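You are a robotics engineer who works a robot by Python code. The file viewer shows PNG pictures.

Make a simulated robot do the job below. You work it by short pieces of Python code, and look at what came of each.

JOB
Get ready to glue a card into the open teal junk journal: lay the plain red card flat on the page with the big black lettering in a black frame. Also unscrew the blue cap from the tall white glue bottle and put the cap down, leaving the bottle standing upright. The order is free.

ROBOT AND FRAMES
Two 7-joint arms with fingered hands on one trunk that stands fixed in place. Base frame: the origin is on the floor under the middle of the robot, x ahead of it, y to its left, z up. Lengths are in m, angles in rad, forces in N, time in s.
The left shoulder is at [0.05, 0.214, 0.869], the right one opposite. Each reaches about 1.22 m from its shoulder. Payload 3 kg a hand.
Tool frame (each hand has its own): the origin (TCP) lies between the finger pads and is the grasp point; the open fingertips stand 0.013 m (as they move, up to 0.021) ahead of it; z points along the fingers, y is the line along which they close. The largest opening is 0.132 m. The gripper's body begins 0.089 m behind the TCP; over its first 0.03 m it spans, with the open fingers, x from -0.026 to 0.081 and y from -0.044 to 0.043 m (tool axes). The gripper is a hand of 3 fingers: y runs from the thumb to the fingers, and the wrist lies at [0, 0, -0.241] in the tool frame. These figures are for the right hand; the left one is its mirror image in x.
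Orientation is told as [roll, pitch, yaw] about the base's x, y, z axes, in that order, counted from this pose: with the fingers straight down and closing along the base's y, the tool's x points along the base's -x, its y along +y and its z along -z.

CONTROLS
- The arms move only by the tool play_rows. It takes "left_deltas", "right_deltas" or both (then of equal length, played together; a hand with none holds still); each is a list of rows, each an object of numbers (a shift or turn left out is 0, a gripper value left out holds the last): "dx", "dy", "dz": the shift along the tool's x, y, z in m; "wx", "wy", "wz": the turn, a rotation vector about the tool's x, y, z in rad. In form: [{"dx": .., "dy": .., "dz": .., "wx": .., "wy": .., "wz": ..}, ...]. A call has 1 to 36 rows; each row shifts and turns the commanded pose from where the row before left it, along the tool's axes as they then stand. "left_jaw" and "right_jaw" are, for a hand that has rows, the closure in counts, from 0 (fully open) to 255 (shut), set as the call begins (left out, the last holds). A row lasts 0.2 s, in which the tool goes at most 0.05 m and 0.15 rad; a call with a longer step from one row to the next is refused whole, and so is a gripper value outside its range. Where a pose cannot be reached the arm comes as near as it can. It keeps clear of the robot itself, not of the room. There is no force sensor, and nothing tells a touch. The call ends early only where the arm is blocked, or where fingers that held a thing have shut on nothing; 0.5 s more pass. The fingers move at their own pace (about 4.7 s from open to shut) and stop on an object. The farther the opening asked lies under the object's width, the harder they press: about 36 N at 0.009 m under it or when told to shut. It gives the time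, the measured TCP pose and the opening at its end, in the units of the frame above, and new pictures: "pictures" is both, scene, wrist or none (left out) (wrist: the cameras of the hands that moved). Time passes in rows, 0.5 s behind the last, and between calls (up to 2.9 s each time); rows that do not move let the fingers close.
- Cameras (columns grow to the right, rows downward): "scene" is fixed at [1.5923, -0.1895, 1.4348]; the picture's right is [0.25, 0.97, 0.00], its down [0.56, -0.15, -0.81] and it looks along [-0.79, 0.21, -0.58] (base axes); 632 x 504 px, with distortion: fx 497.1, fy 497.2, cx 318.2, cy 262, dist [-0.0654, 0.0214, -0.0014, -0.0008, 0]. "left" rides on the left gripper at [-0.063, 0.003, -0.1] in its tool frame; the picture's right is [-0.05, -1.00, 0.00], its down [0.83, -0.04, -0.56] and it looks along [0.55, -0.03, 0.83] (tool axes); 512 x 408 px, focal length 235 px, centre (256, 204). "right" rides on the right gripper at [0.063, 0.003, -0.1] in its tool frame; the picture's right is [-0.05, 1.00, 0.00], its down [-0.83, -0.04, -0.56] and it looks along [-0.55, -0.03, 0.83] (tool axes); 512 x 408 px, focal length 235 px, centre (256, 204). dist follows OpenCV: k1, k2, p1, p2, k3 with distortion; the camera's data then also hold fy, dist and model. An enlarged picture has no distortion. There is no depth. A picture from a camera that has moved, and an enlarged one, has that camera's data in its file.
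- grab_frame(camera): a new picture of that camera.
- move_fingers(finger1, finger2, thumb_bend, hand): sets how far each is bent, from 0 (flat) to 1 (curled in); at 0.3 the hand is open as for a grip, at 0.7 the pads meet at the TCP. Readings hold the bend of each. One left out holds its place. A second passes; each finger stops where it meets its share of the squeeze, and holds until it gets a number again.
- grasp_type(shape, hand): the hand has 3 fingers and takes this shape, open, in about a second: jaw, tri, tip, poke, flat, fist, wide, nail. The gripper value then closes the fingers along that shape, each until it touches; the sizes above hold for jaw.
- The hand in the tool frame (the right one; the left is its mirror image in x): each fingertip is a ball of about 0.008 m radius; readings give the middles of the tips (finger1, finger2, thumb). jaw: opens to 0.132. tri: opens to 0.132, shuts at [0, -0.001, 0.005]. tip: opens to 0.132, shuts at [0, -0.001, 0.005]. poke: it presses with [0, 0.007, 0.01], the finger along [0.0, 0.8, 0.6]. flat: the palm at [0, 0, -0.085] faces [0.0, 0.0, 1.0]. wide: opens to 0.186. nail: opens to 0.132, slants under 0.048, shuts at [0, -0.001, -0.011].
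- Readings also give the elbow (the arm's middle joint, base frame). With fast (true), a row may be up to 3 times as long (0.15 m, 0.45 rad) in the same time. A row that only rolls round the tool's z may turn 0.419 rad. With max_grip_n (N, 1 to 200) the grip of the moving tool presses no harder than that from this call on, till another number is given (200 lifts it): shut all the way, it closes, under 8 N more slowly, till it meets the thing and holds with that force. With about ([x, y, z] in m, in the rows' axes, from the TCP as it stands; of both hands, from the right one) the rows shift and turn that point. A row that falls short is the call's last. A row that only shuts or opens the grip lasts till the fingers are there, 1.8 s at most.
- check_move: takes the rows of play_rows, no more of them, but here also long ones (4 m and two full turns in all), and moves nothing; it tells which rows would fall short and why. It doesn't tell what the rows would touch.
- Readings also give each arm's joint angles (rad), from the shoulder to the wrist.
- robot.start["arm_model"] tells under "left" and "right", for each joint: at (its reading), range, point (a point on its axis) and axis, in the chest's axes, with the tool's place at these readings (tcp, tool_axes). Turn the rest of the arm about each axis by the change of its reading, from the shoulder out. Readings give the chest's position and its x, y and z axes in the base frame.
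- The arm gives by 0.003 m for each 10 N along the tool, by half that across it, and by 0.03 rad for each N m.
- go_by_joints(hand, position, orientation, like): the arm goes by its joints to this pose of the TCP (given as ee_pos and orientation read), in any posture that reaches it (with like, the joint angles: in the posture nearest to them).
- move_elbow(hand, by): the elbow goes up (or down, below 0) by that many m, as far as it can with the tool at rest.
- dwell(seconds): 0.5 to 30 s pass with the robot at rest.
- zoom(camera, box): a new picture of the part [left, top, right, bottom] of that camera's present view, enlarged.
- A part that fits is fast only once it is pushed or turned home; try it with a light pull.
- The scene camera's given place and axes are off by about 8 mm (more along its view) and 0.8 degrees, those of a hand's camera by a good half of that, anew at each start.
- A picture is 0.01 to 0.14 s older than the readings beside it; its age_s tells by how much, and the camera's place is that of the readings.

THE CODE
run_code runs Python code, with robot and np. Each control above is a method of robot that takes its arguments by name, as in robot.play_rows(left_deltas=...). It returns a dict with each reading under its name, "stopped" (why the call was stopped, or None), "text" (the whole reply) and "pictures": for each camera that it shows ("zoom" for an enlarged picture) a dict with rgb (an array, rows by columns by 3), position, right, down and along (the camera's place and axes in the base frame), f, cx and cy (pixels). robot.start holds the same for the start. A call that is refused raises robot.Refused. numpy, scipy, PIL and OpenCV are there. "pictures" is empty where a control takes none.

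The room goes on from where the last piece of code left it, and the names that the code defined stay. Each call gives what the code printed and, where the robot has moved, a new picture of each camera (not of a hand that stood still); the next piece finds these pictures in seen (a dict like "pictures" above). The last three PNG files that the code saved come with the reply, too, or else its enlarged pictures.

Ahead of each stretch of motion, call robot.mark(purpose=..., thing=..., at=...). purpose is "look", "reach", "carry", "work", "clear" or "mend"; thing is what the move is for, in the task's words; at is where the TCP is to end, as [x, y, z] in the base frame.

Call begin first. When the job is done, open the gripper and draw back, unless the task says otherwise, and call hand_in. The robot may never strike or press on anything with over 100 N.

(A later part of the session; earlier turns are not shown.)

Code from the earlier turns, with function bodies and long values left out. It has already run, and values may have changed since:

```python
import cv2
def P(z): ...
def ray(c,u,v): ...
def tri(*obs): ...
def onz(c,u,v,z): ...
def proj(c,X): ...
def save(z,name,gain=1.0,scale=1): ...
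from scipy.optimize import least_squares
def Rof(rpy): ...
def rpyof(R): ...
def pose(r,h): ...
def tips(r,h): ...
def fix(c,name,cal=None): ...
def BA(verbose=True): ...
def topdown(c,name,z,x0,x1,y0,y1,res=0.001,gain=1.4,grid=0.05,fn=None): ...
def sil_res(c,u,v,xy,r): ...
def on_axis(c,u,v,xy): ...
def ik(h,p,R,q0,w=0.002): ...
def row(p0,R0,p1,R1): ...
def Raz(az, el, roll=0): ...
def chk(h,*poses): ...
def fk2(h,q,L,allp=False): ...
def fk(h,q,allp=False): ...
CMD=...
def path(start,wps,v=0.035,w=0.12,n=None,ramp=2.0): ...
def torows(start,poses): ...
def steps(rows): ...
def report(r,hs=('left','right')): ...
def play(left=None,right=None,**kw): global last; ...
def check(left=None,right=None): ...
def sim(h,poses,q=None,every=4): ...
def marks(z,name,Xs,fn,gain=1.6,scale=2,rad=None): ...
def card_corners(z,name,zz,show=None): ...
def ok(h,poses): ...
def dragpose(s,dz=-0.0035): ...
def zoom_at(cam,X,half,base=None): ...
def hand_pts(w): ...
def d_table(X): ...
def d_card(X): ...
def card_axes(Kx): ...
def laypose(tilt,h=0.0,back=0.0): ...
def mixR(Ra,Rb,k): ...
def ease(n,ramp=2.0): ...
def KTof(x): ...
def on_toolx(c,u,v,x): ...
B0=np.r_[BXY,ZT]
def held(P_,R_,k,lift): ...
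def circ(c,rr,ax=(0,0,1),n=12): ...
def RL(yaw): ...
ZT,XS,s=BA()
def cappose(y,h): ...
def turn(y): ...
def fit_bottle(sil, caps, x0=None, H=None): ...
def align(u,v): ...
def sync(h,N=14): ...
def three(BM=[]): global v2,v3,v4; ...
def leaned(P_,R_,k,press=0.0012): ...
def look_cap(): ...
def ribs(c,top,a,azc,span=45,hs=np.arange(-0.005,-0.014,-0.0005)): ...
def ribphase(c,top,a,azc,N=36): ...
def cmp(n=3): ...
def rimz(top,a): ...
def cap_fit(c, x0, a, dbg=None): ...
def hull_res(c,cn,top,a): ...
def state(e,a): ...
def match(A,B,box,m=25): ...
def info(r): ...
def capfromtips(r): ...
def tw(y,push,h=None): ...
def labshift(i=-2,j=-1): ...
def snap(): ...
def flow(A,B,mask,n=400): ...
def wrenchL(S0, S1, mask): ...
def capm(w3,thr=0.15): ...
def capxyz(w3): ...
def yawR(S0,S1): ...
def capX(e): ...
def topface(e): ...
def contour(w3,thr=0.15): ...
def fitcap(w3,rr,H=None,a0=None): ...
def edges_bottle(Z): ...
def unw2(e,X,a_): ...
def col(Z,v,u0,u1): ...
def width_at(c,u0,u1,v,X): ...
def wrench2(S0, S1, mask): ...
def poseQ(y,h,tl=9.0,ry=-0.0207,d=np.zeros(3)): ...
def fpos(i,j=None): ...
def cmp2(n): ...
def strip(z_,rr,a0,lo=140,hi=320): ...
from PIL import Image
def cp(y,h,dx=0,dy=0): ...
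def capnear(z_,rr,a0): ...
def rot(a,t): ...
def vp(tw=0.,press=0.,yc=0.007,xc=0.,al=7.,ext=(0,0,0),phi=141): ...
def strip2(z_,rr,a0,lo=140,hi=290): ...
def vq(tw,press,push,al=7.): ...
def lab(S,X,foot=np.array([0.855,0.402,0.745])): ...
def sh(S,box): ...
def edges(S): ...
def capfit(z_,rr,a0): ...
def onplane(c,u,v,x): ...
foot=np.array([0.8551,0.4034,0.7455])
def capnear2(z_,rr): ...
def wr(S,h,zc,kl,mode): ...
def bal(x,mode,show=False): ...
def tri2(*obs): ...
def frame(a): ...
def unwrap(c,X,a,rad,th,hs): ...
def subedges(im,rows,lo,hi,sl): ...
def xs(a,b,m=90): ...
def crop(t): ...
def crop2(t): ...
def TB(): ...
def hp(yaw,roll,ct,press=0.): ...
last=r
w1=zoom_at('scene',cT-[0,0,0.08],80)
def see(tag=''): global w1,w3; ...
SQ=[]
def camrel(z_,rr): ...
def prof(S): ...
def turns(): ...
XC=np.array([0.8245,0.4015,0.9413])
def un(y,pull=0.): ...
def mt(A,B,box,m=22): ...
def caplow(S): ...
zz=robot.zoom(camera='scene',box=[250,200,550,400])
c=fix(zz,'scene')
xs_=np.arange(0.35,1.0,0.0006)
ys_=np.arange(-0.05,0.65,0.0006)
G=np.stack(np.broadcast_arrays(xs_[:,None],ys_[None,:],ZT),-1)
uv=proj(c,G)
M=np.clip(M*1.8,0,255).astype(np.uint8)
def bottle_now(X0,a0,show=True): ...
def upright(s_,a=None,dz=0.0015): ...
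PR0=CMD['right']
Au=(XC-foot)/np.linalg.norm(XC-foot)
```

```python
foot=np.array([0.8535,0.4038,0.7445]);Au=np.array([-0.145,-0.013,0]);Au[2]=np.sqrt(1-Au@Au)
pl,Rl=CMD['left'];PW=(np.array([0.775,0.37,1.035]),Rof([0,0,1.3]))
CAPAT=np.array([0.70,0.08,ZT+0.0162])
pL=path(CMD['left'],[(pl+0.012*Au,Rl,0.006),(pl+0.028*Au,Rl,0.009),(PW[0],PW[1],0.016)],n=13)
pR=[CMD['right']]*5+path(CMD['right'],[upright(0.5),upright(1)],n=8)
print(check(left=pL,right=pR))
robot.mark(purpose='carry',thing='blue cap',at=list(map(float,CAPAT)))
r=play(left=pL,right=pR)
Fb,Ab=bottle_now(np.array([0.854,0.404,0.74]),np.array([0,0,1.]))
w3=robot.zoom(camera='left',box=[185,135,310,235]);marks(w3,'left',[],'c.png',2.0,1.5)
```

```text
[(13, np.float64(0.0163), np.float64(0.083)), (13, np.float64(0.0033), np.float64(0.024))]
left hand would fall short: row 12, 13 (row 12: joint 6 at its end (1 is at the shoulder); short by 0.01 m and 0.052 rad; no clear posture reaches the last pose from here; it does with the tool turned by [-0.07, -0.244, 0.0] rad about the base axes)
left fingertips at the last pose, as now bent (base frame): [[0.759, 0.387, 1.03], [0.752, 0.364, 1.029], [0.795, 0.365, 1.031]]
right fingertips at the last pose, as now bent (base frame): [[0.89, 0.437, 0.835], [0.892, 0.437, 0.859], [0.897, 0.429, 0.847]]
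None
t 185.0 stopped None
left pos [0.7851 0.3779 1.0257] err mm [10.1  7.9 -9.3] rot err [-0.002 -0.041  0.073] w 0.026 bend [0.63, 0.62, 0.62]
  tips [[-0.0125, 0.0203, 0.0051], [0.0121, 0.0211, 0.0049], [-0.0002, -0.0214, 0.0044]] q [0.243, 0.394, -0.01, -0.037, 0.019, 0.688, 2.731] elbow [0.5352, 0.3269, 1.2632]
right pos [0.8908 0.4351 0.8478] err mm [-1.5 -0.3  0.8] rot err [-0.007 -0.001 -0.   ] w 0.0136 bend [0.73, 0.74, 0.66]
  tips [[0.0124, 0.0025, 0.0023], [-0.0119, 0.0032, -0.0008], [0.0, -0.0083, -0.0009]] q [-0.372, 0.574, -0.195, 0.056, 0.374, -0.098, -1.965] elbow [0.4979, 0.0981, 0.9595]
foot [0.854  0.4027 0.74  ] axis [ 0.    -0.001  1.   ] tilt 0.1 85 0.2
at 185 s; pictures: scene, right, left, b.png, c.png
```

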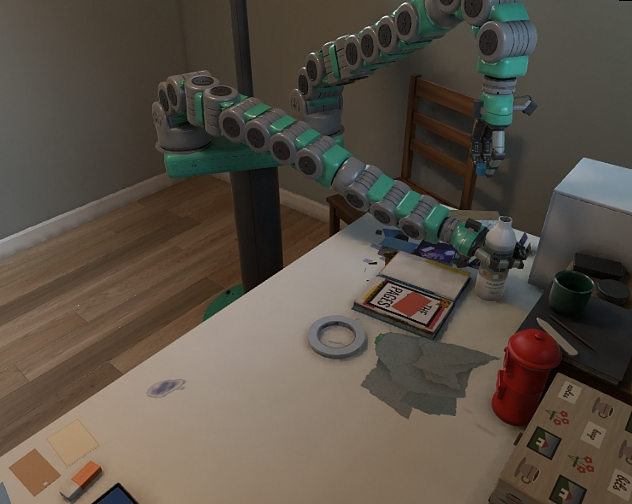

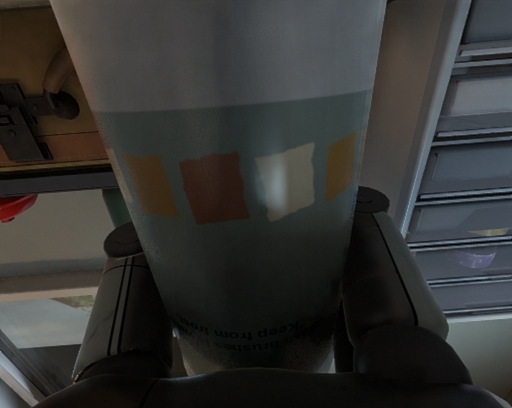

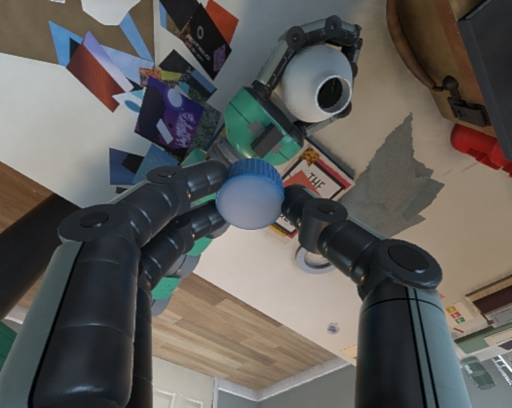

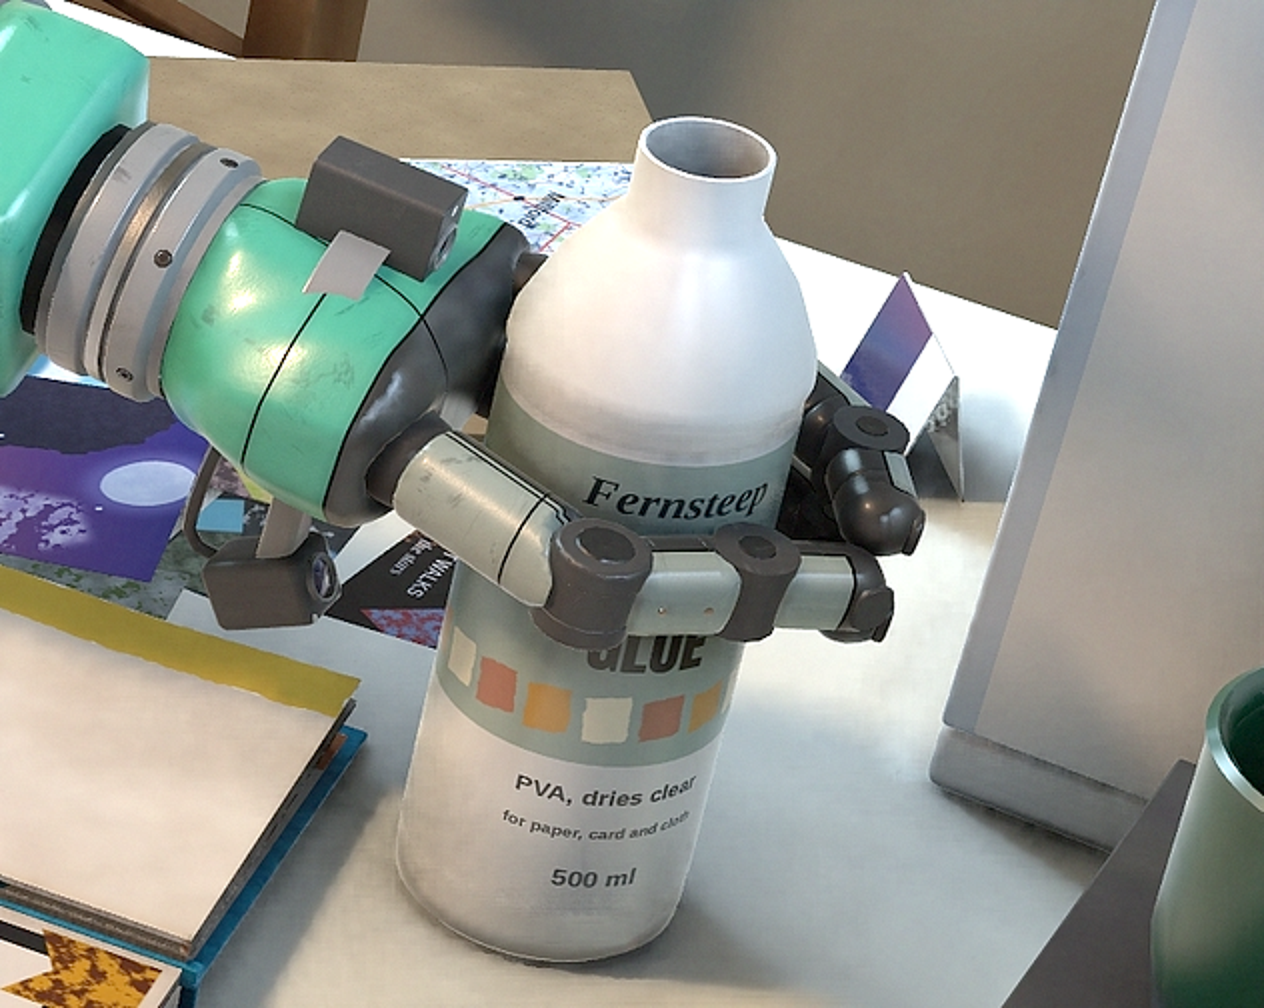

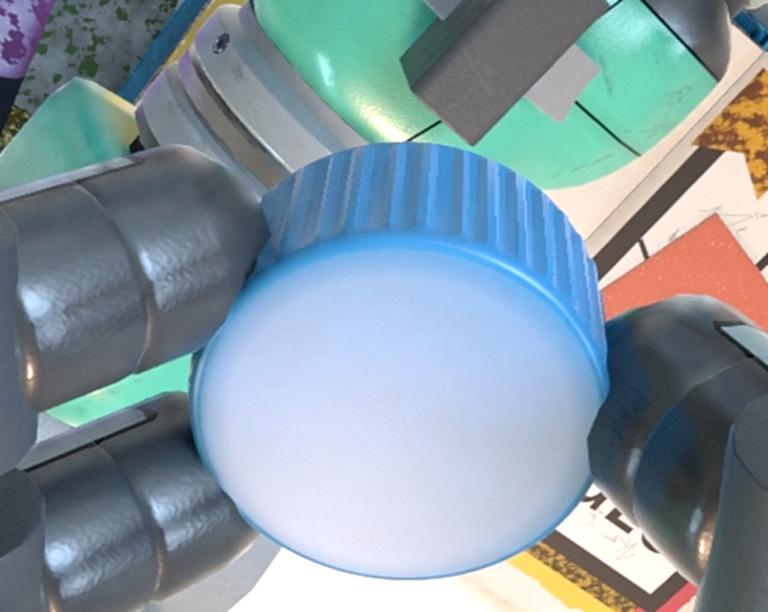

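```python
print([l for l in last['text'].splitlines() if 'short' in l or 'command' in l])
CMD.update({h:sync(h,10) for h in ('left','right')});report(last,['left','right'])
robot.mark(purpose='clear',thing='tall white glue bottle',at=[0.62,-0.22,0.98])
r=play(right=[CMD['right']]*13,right_jaw=85)
Fb,Ab=bottle_now(Fb,Ab)
pr,Rr=pose(r,'right');Xt=Rr.T@(Fb-pr);at=Rr.T@np.array([0,0,1.]);print('bottle axis in right tool',((Xt-at*Xt[0]/at[0])*1000).round(1),at.round(3))
w3=robot.zoom(camera='left',box=[220,0,400,144]);marks(w3,'left',[],'c.png',1.8,1.6)
```

```text
['left hand out of reach, approached as far as the arm can: row 12 (row 12: joint 6 at its end (1 is at the shoulder); short by 0.011 m and 0.052 rad)']
left shift [ 0.0096  0.0077 -0.0112 -0.0035 -0.0402  0.0739] rms 0.000252513256587486 tips 0.0006292760012783442
right shift [-0.0004  0.0003  0.0005  0.0005 -0.0059 -0.0003] rms 0.0002932564274252704 tips 0.0012472615750191384
t 185.0 stopped None
left pos [0.7851 0.3779 1.0257] err mm [0.5 0.2 1.9] rot err [ 0.002 -0.    -0.001] w 0.026 bend [0.63, 0.62, 0.62]
  tips [[-0.0125, 0.0203, 0.0051], [0.0121, 0.0211, 0.0049], [-0.0002, -0.0214, 0.0044]] q [0.243, 0.394, -0.01, -0.037, 0.019, 0.688, 2.731] elbow [0.5352, 0.3269, 1.2632]
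right pos [0.8908 0.4351 0.8478] err mm [-1.1 -0.6  0.3] rot err [-0.007  0.005  0.   ] w 0.0136 bend [0.73, 0.74, 0.66]
  tips [[0.0124, 0.0025, 0.0023], [-0.0119, 0.0032, -0.0008], [0.0, -0.0083, -0.0009]] q [-0.372, 0.574, -0.195, 0.056, 0.374, -0.098, -1.965] elbow [0.4979, 0.0981, 0.9595]
t 189.3 stopped None
right pos [0.8926 0.435  0.8479] err mm [ 0.7 -0.7  0.4] rot err [0.001 0.001 0.001] w 0.0848 bend [0.43, 0.44, 0.44]
  tips [[0.0113, 0.0516, 0.0046], [-0.0121, 0.0521, 0.0047], [-0.0005, -0.0528, 0.0044]] q [-0.365, 0.578, -0.199, 0.054, 0.37, -0.099, -1.962] elbow [0.4967, 0.0984, 0.9554]
foot [0.8538 0.4028 0.74  ] axis [0.004 0.008 1.   ] tilt 0.5 81 0.29
bottle axis in right tool [  0.   -1.8 -50.6] [-0.996  0.017 -0.09 ]
at 189 s; pictures: scene, right, b.png, c.png
```

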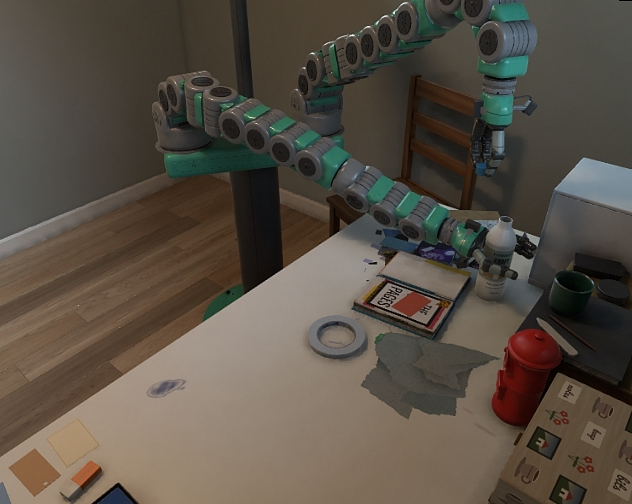

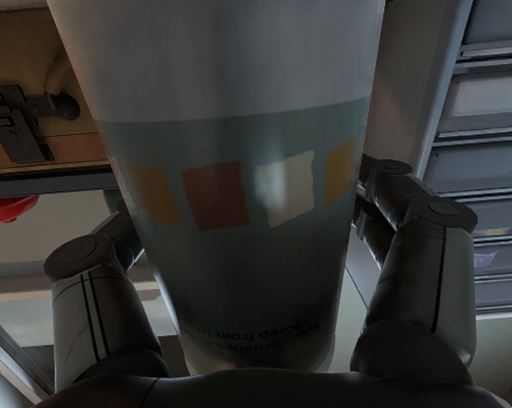

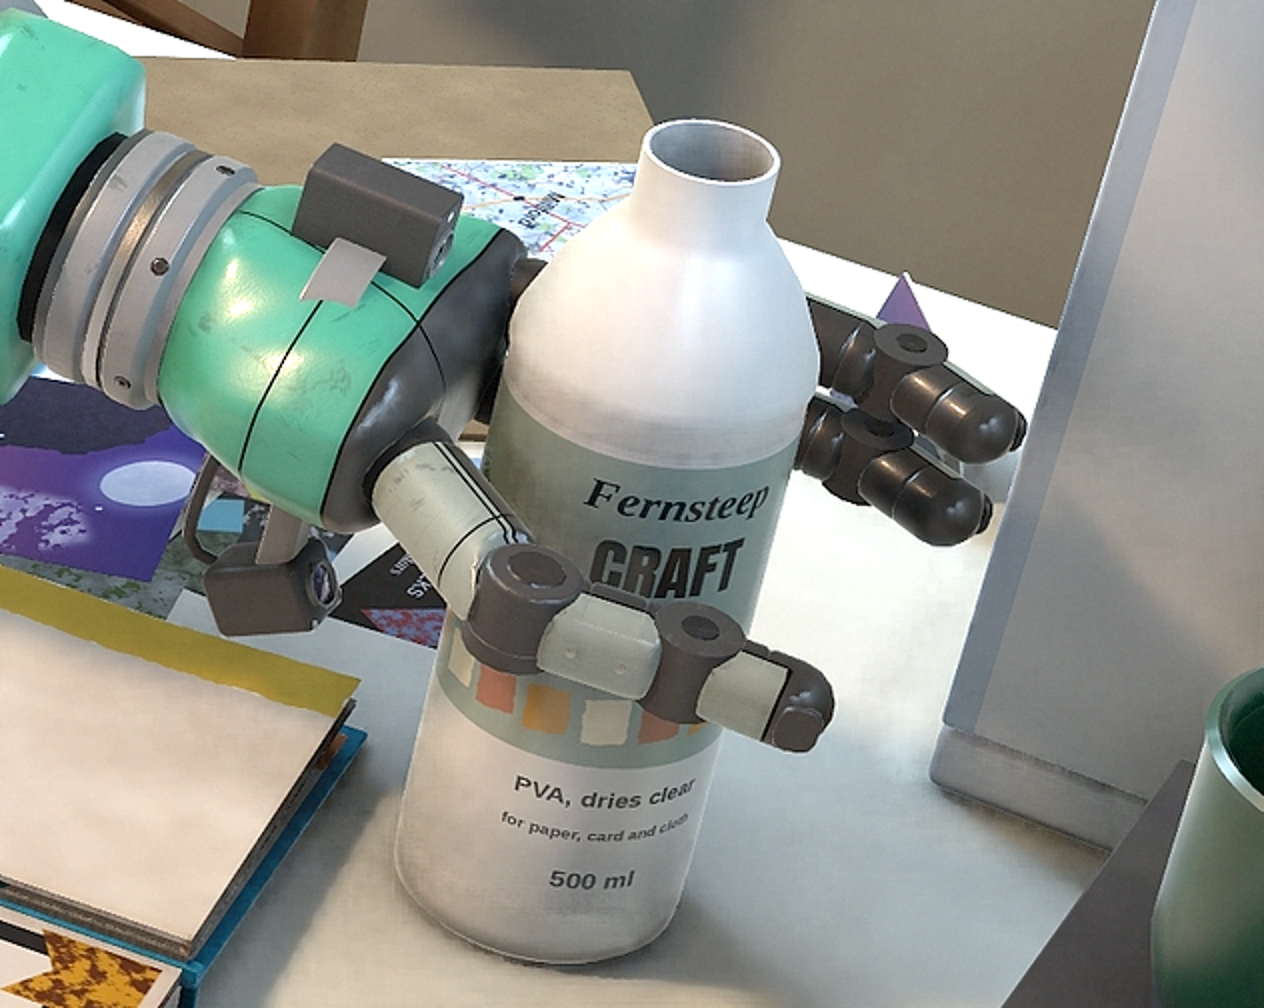

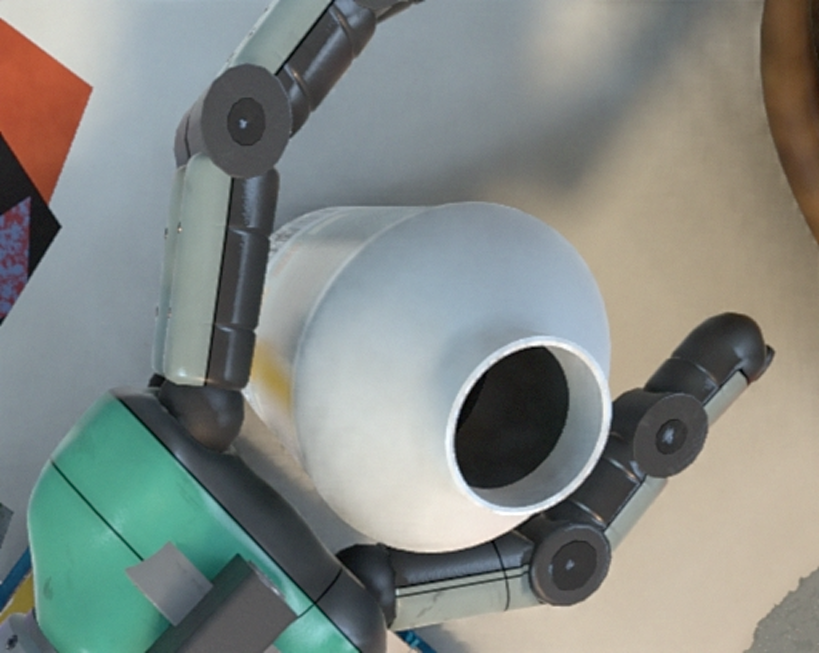

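```python
pr,Rr=CMD['right'];SH=np.array([0.05,-0.214,0.869])
p1=pr-0.115*Rr[:,2]+[0,0,0.008]-0.0015*Rr[:,1];R1=rot(Rr[:,1],0.10)@Rr
print(R1[:,2])
def swing(t,dz,dr,pit):
    Q=rot([0,0,1],-np.radians(t));return (SH+Q@(p1-SH-dr*np.r_[Rr[:2,2],0])+[0,0,dz],Q@rot(Rr[:,1],pit)@Rr,0.046)
pR=path(CMD['right'],[(pr-0.06*Rr[:,2]+[0,0,0.002]-0.0015*Rr[:,1],rot(Rr[:,1],0.04)@Rr,0.018),(p1,R1,0.024),swing(4,0.015,0.03,0.18),swing(14,0.04,0.05,0.24),swing(27,0.06,0.06,0.27),swing(40,0.07,0.065,0.28)])
n=len(pR);print(n)
RC=Rof([0,0,0.6]);HOV=CAPAT+[0,0,0.03]
mv=path(CMD['left'],[(np.array([0.725,0.22,0.96]),Rof([0,0,0.95]),0.04),(CAPAT+[0,0.005,0.08],RC,0.035),(HOV,RC,0.02)])
k=14;pL=[CMD['left']]*k+mv;pR=pR+[pR[-1]]*(len(pL)-n);print(len(pL),len(pR))
print(check(left=pL,right=pR))
for i,((p,R),(q,_)) in enumerate(zip(pR,pL)):
    t=p+np.array(last['right_fingertips'])@R.T;d=np.linalg.norm(t[:,:2]-Fb[:2],axis=1).min()-0.0312-0.0085
    u=(p-SH)[:2];u/=np.linalg.norm(u);w_=(q-SH)[:2];print(i,p.round(3),'tip gap',round(d,3),'left',q.round(3),'off right arm line',round(u[0]*w_[1]-u[1]*w_[0],3))
```

```text
[ 0.7762  0.6014 -0.1893]
22
29 29
[(29, np.float64(0.0398), np.float64(0.096)), (29, np.float64(0.0469), np.float64(0.071))]
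every row is in reach
left fingertips at the last pose, as now bent (base frame): [[0.699, 0.103, 0.781], [0.678, 0.091, 0.781], [0.712, 0.063, 0.782]]
right fingertips at the last pose, as now bent (base frame): [[0.936, -0.2, 0.924], [0.945, -0.2, 0.946], [0.935, -0.305, 0.934]]
None
0 [0.889 0.433 0.848] tip gap 0.032 left [0.785 0.378 1.024] off right arm line 0.02
1 [0.88  0.426 0.849] tip gap 0.024 left [0.785 0.378 1.024] off right arm line 0.02
2 [0.867 0.415 0.851] tip gap 0.016 left [0.785 0.378 1.024] off right arm line 0.021
3 [0.852 0.403 0.854] tip gap 0.012 left [0.785 0.378 1.024] off right arm line 0.021
4 [0.834 0.391 0.857] tip gap 0.013 left [0.785 0.378 1.024] off right arm line 0.019
5 [0.811 0.379 0.861] tip gap 0.024 left [0.785 0.378 1.024] off right arm line 0.015
6 [0.803 0.359 0.867] tip gap 0.038 left [0.785 0.378 1.024] off right arm line 0.026
7 [0.811 0.314 0.877] tip gap 0.039 left [0.785 0.378 1.024] off right arm line 0.068
8 [0.823 0.27  0.885] tip gap 0.06 left [0.785 0.378 1.024] off right arm line 0.112
9 [0.84  0.229 0.893] tip gap 0.089 left [0.785 0.378 1.024] off right arm line 0.157
10 [0.858 0.188 0.9  ] tip gap 0.126 left [0.785 0.378 1.024] off right arm line 0.203
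11 [0.874 0.146 0.906] tip gap 0.166 left [0.785 0.378 1.024] off right arm line 0.248
12 [0.888 0.103 0.911] tip gap 0.209 left [0.785 0.378 1.024] off right arm line 0.293
13 [0.901 0.06  0.916] tip gap 0.254 left [0.785 0.378 1.024] off right arm line 0.338
14 [0.913 0.016 0.92 ] tip gap 0.299 left [0.781 0.368 1.021] off right arm line 0.374
15 [ 0.921 -0.028  0.924] tip gap 0.344 left [0.769 0.341 1.013] off right arm line 0.392
16 [ 0.926 -0.072  0.927] tip gap 0.388 left [0.754 0.306 1.001] off right arm line 0.401
17 [ 0.929 -0.116  0.93 ] tip gap 0.433 left [0.741 0.273 0.988] off right arm line 0.408
18 [ 0.931 -0.161  0.932] tip gap 0.478 left [0.731 0.242 0.972] off right arm line 0.414
19 [ 0.933 -0.206  0.934] tip gap 0.523 left [0.723 0.213 0.956] off right arm line 0.421
20 [ 0.933 -0.24   0.936] tip gap 0.557 left [0.717 0.183 0.936] off right arm line 0.416
21 [ 0.933 -0.252  0.936] tip gap 0.569 left [0.711 0.151 0.914] off right arm line 0.393
22 [ 0.933 -0.252  0.936] tip gap 0.569 left [0.706 0.123 0.89 ] off right arm line 0.365
23 [ 0.933 -0.252  0.936] tip gap 0.569 left [0.702 0.1   0.866] off right arm line 0.342
24 [ 0.933 -0.252  0.936] tip gap 0.569 left [0.7   0.087 0.843] off right arm line 0.328
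25 [ 0.933 -0.252  0.936] tip gap 0.569 left [0.7   0.083 0.823] off right arm line 0.325
26 [ 0.933 -0.252  0.936] tip gap 0.569 left [0.7   0.081 0.804] off right arm line 0.322
27 [ 0.933 -0.252  0.936] tip gap 0.569 left [0.7   0.08  0.791] off right arm line 0.322
28 [ 0.933 -0.252  0.936] tip gap 0.569 left [0.7   0.08  0.786] off right arm line 0.321
at 189 s; pictures: scene
```

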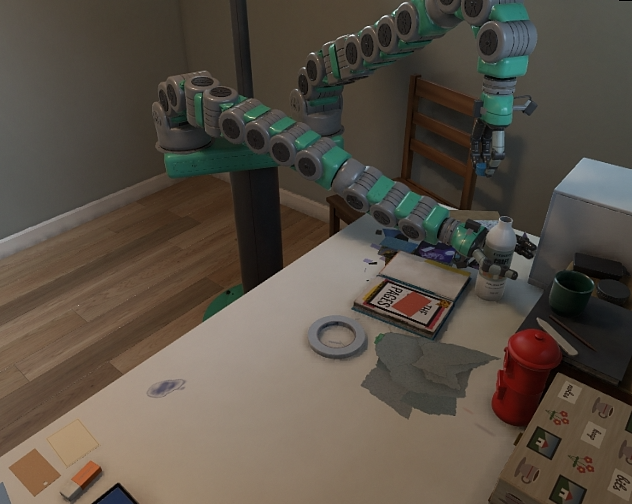

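```python
k=10;pL=[CMD['left']]*k+mv;pR=pR[:len(pL)]
assert 'every row is in reach' in robot.check_move(left_deltas=torows(CMD['left'],pL),right_deltas=torows(CMD['right'],pR))['text']
robot.mark(purpose='carry',thing='blue cap',at=list(map(float,CAPAT)))
r=play(left=pL,right=pR)
w1=zoom_at('scene',HOV-[0,0,0.012],32);marks(w1,'scene',[np.array([0.70,0.08,ZT])],'b.png',2.0,1.6)
w3=robot.zoom(camera='left',box=[185,135,310,235]);marks(w3,'left',[],'c.png',2.0,1.5)
```

```text
t 194.7 stopped None
left pos [0.7001 0.079  0.7864] err mm [ 0.1 -1.   0.3] rot err [-0.004 -0.001 -0.002] w 0.026 bend [0.63, 0.63, 0.62]
  tips [[-0.0125, 0.0203, 0.0051], [0.0121, 0.0211, 0.0049], [-0.0002, -0.0214, 0.0044]] q [-0.024, 0.309, -0.152, 0.29, 0.211, 0.346, 2.334] elbow [0.5061, 0.1139, 1.2292]
right pos [ 0.9349 -0.2511  0.9366] err mm [1.5 0.7 0.7] rot err [-0.    -0.004  0.007] w 0.0848 bend [0.43, 0.44, 0.44]
  tips [[0.0113, 0.0516, 0.0046], [-0.0121, 0.0521, 0.0047], [-0.0005, -0.0528, 0.0044]] q [0.36, 0.276, -0.337, 0.377, 0.042, -0.155, -1.114] elbow [0.4913, -0.1957, 1.2047]
at 195 s; pictures: scene, right, left, b.png, c.png
```

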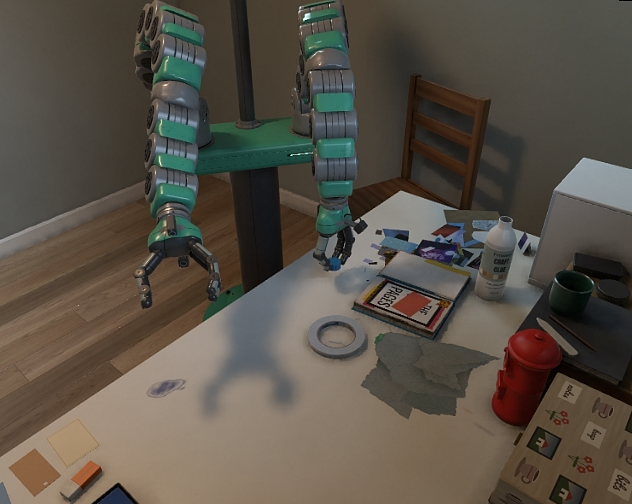

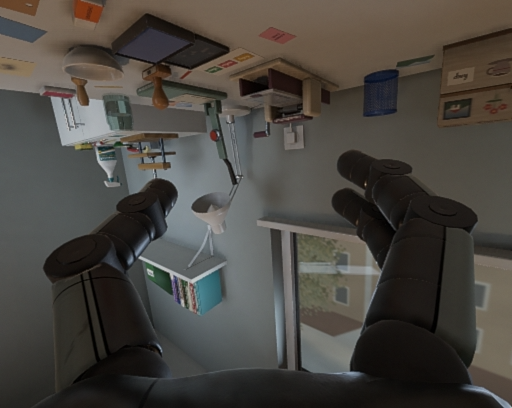

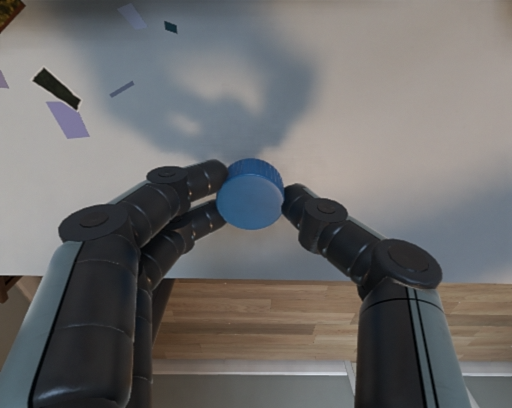

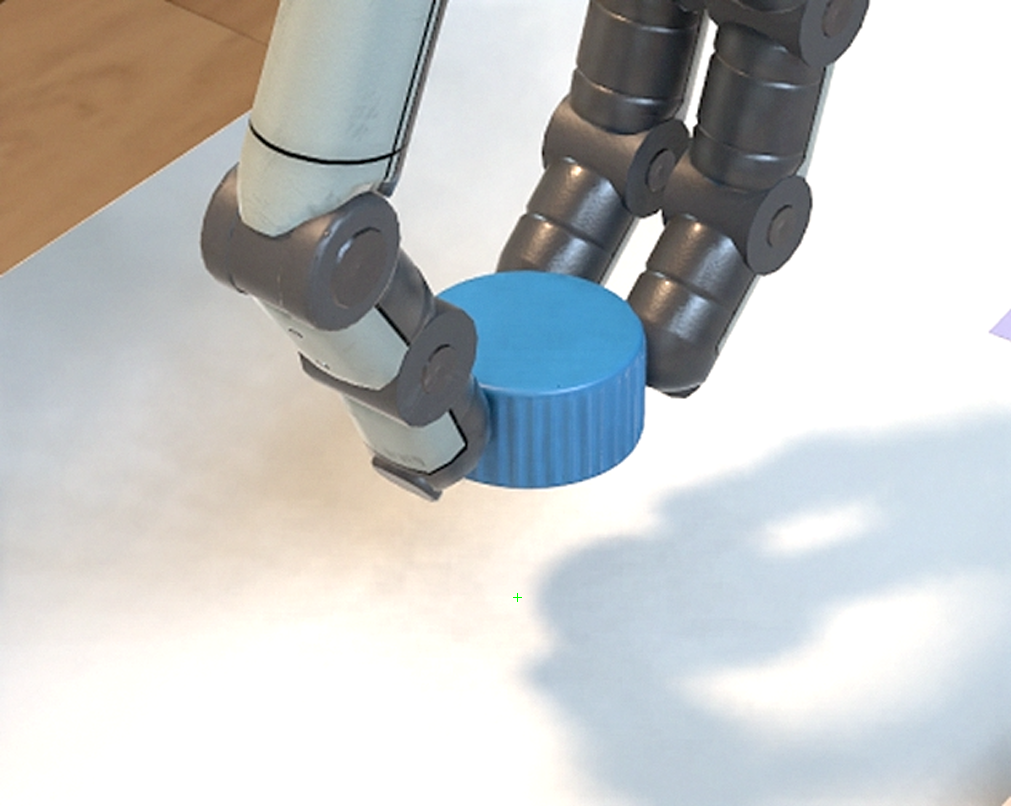

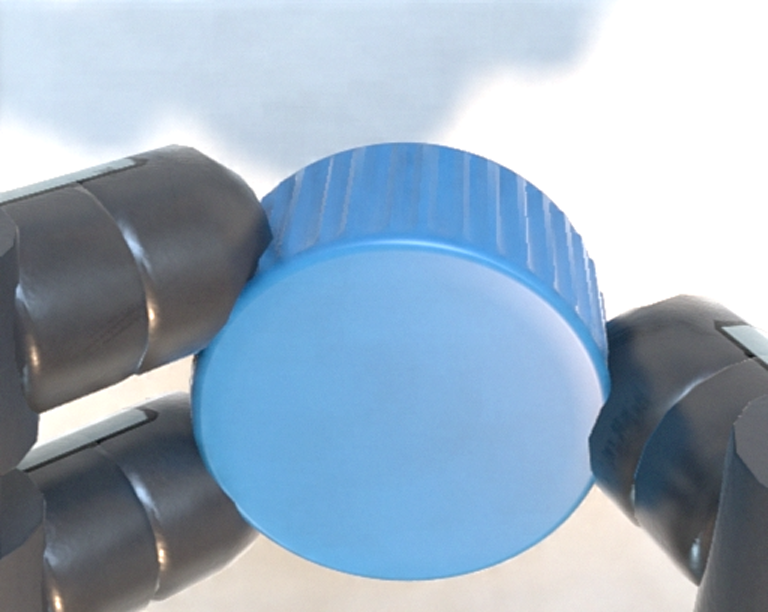

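```python
CAPAT=np.array([0.70,0.08,0.7540])
ps=[(CAPAT+[0,0,h],RC) for h in (0.025,0.015,0.007,0.0025,0.0)]
r=play(left=ps)
w1=zoom_at('scene',CAPAT,28);marks(w1,'scene',[],'b.png',1.6,1.6)
w3=robot.zoom(camera='left',box=[185,135,310,235]);marks(w3,'left',[],'c.png',1.6,1.5)
```

```text
t 196.0 stopped None
left pos [0.6989 0.0799 0.7556] err mm [-1.1 -0.1  1.6] rot err [-0.004 -0.001 -0.002] w 0.0261 bend [0.63, 0.63, 0.62]
  tips [[-0.0125, 0.0203, 0.0051], [0.0121, 0.0211, 0.0049], [-0.0002, -0.0214, 0.0044]] q [-0.024, 0.325, -0.155, 0.295, 0.211, 0.325, 2.335] elbow [0.5133, 0.1111, 1.2086]
at 196 s; pictures: scene, left, b.png, c.png
```

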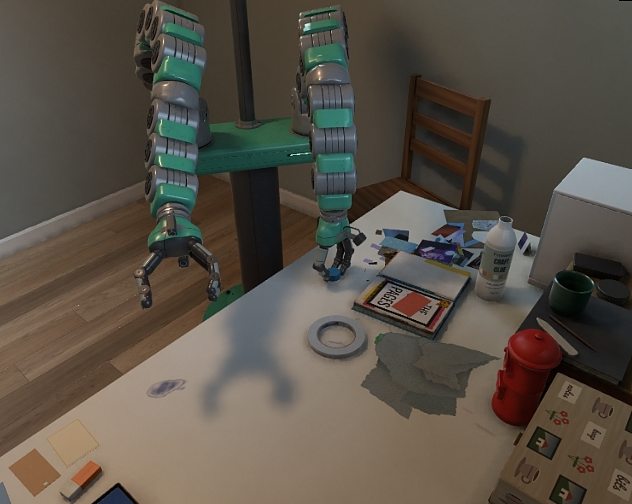

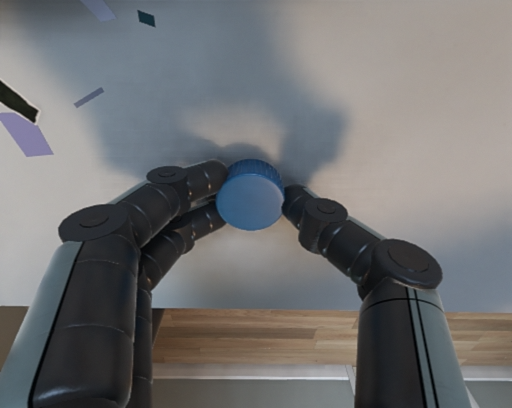

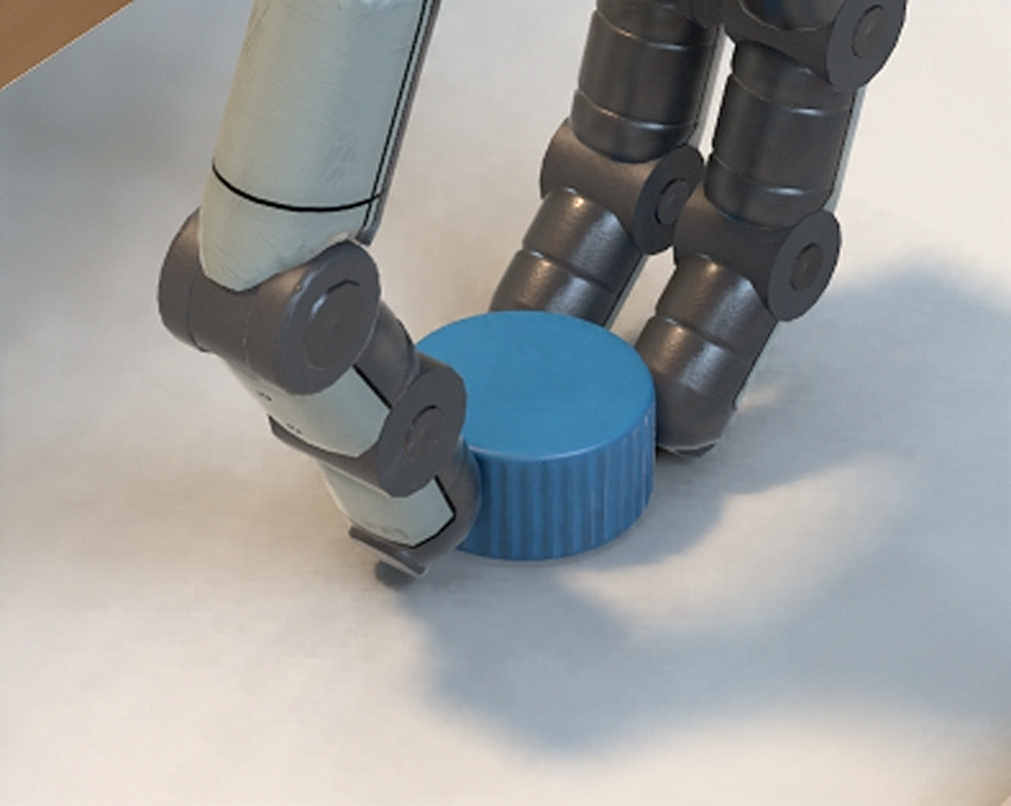

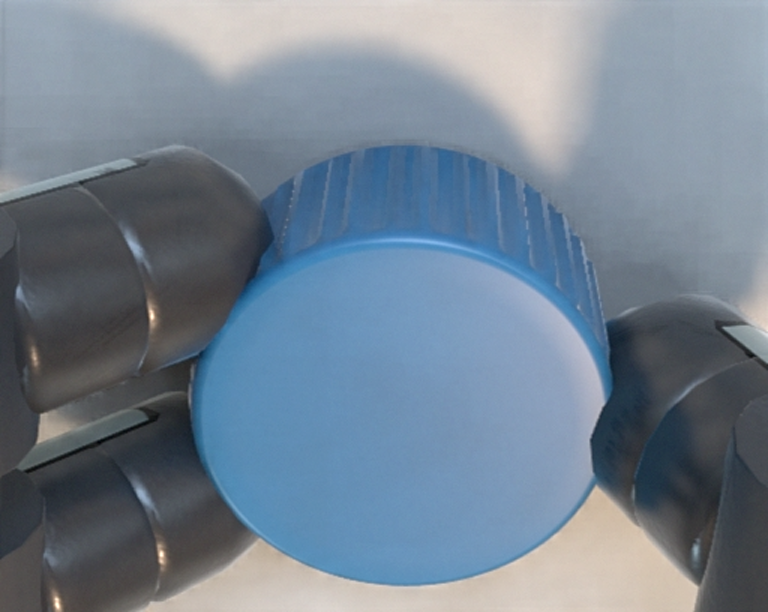

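```python
END=np.array([0.64,0.12,0.95])
ps=[(CAPAT+[0,0,h],RC) for h in (0.0008,0.0013,0.0016,0.0022,0.003,0.004,0.005)]
ps+=path(ps[-1],[(CAPAT+[0,0,0.04],RC,0.018),(END,RC,0.035)])
print(check(left=ps))
robot.mark(purpose='clear',thing='blue cap',at=list(map(float,END)))
r=play(left=ps,left_jaw=100)
Fb,Ab=bottle_now(Fb,np.array([0,0,1.]),False)
w1=robot.zoom(camera='scene',box=[305,190,535,360]);marks(w1,'scene',[],'b.png',1.6,2)
w2=robot.zoom(camera='scene',box=[345,245,480,350]);marks(w2,'scene',[],'c.png',1.6,2)
now=robot.grab_frame(camera='scene')['pictures']['scene']['rgb']
save({'rgb':np.hstack([robot.start['pictures']['scene']['rgb'][150:],now[150:]])},'a.png',1.5,1.5)
```

```text
[(16, np.float64(0.0402), np.float64(0.0))]
every row is in reach
left fingertips at the last pose, as now bent (base frame): [[0.639, 0.143, 0.945], [0.618, 0.131, 0.945], [0.652, 0.103, 0.946]]
None
t 201.3 stopped None
left pos [0.6403 0.1205 0.9507] err mm [0.3 0.5 0.7] rot err [-0.004 -0.001 -0.002] w 0.0787 bend [0.46, 0.46, 0.47]
  tips [[-0.0123, 0.0474, 0.0046], [0.0122, 0.0483, 0.0057], [0.0, -0.0492, 0.0035]] q [-0.016, 0.192, -0.12, 0.325, 0.215, 0.417, 2.251] elbow [0.4204, 0.1402, 1.3559]
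foot [0.8628 0.3957 0.74  ] axis [-0.158  0.133  0.978] tilt 11.9 51 0.11
at 201 s; pictures: scene, left, b.png, c.png, a.png
```

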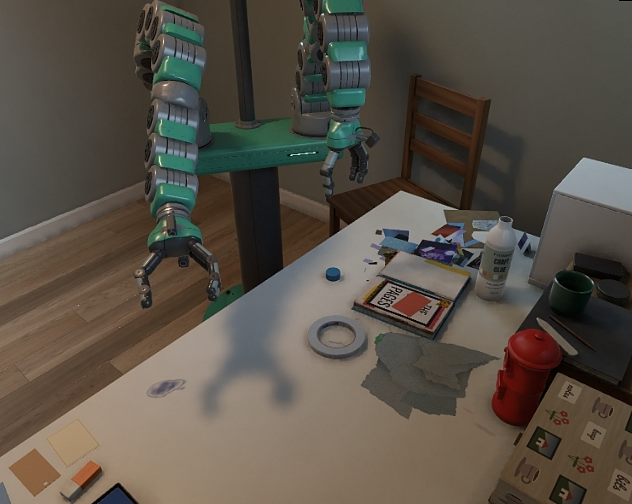

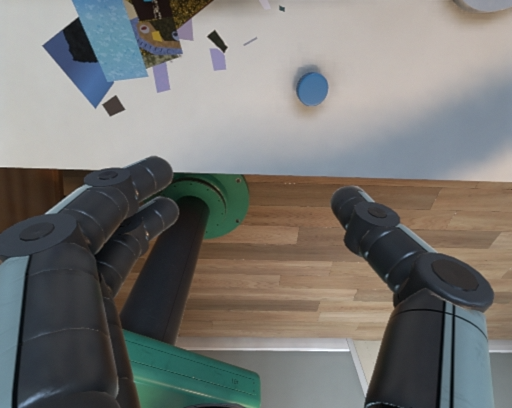

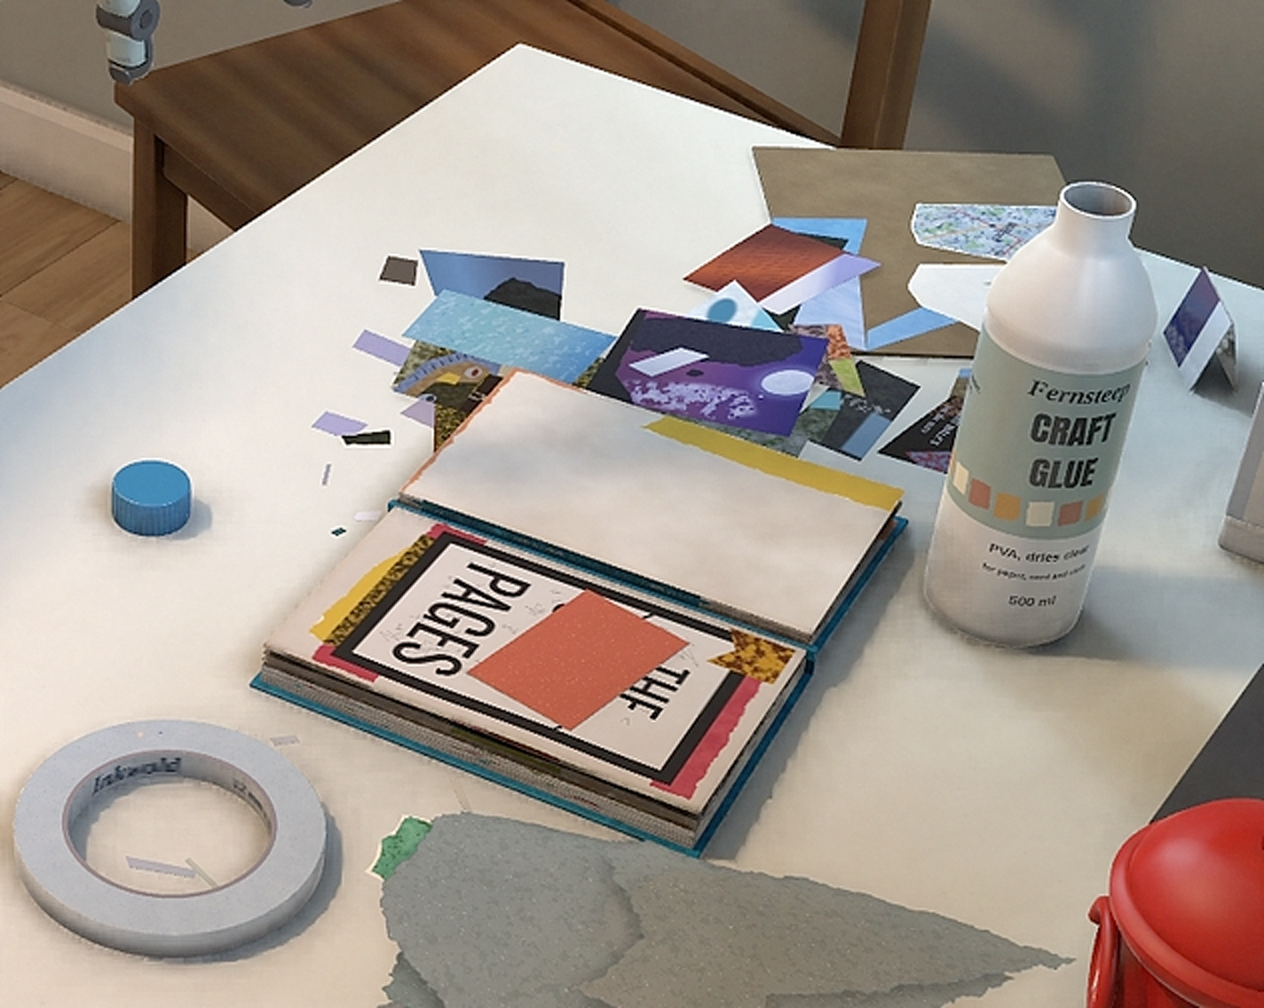

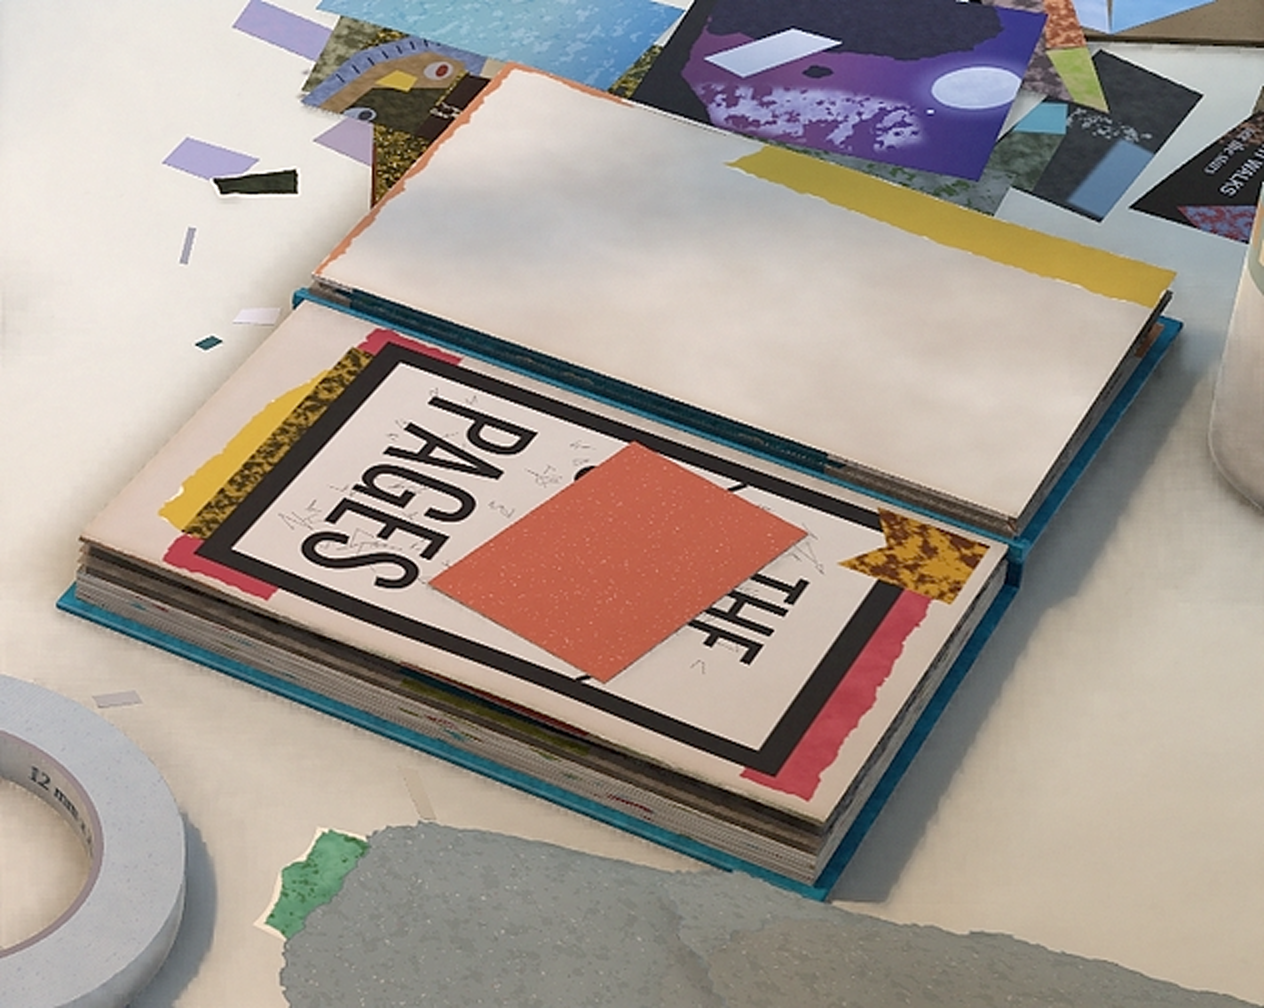

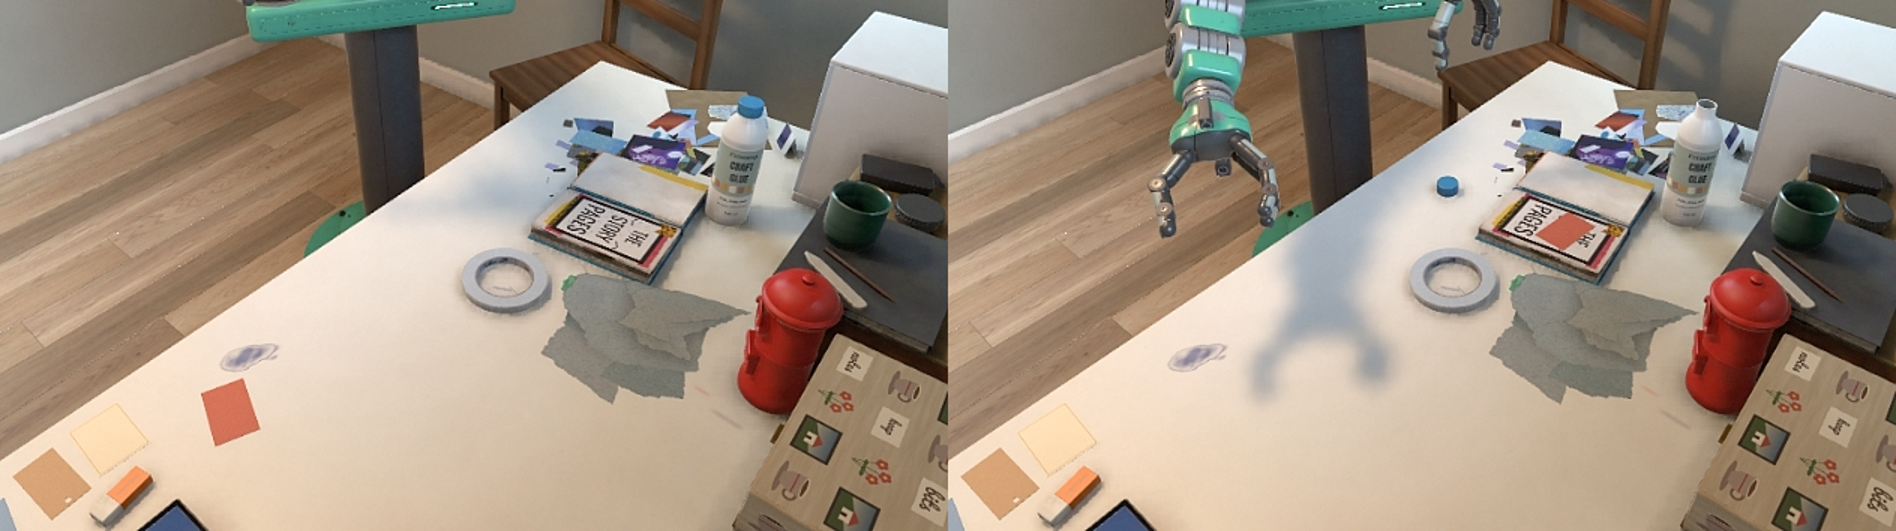

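```python
z=robot.zoom(camera='scene',box=[435,205,560,305])
F0=np.array([0.854,0.4027,0.74])
marks(z,'scene',circ(F0+[0,0,0.1945],0.0135,n=16)+circ(F0+[0,0,0.002],0.0305,n=16),'b.png',2.0,2)
```

```text
at 201 s; pictures: b.png
```

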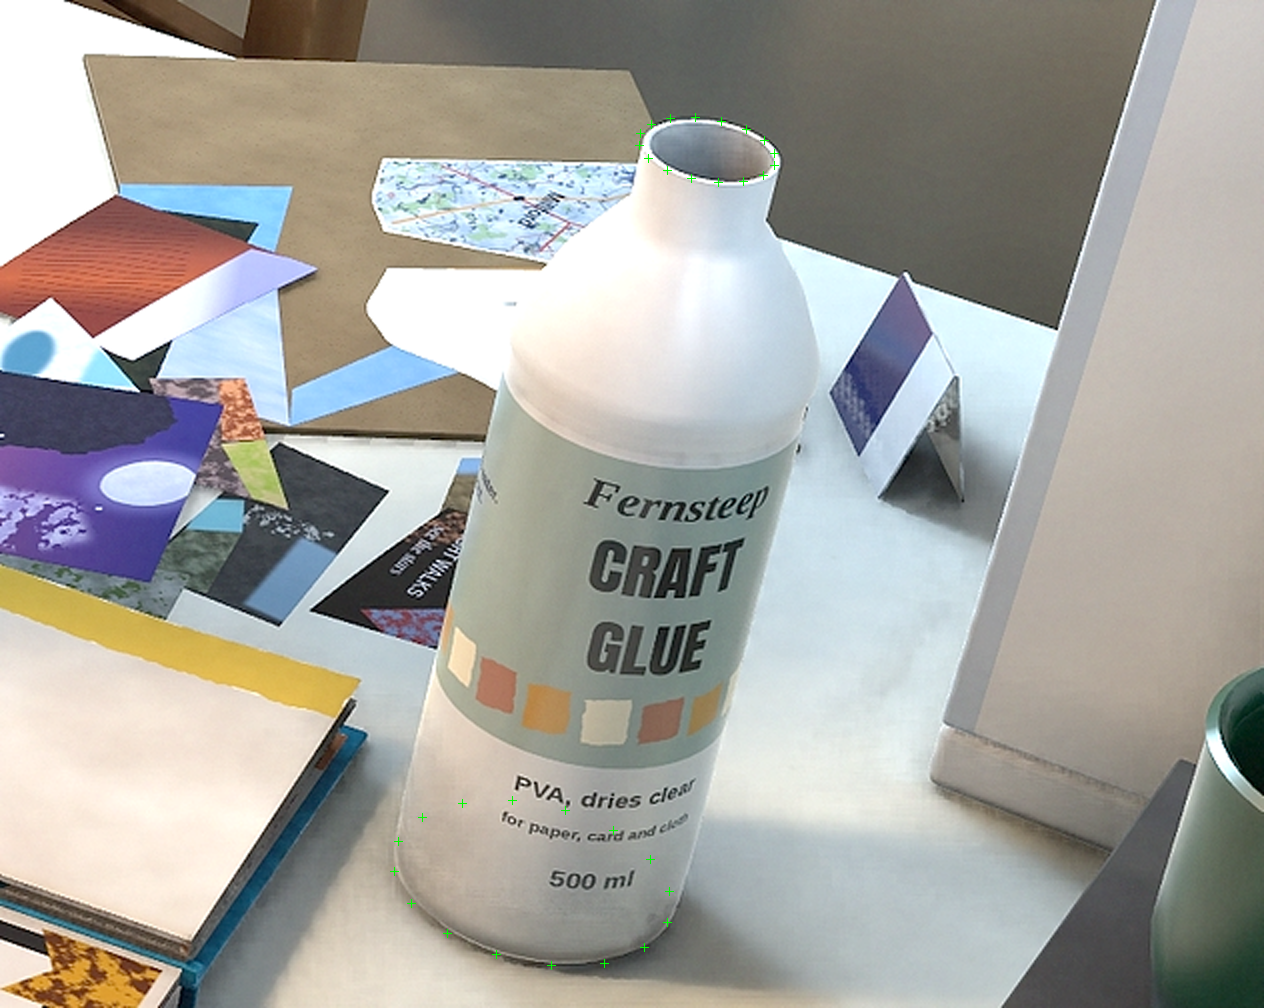

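Request:
hand_in()

```text
Handed in.
```

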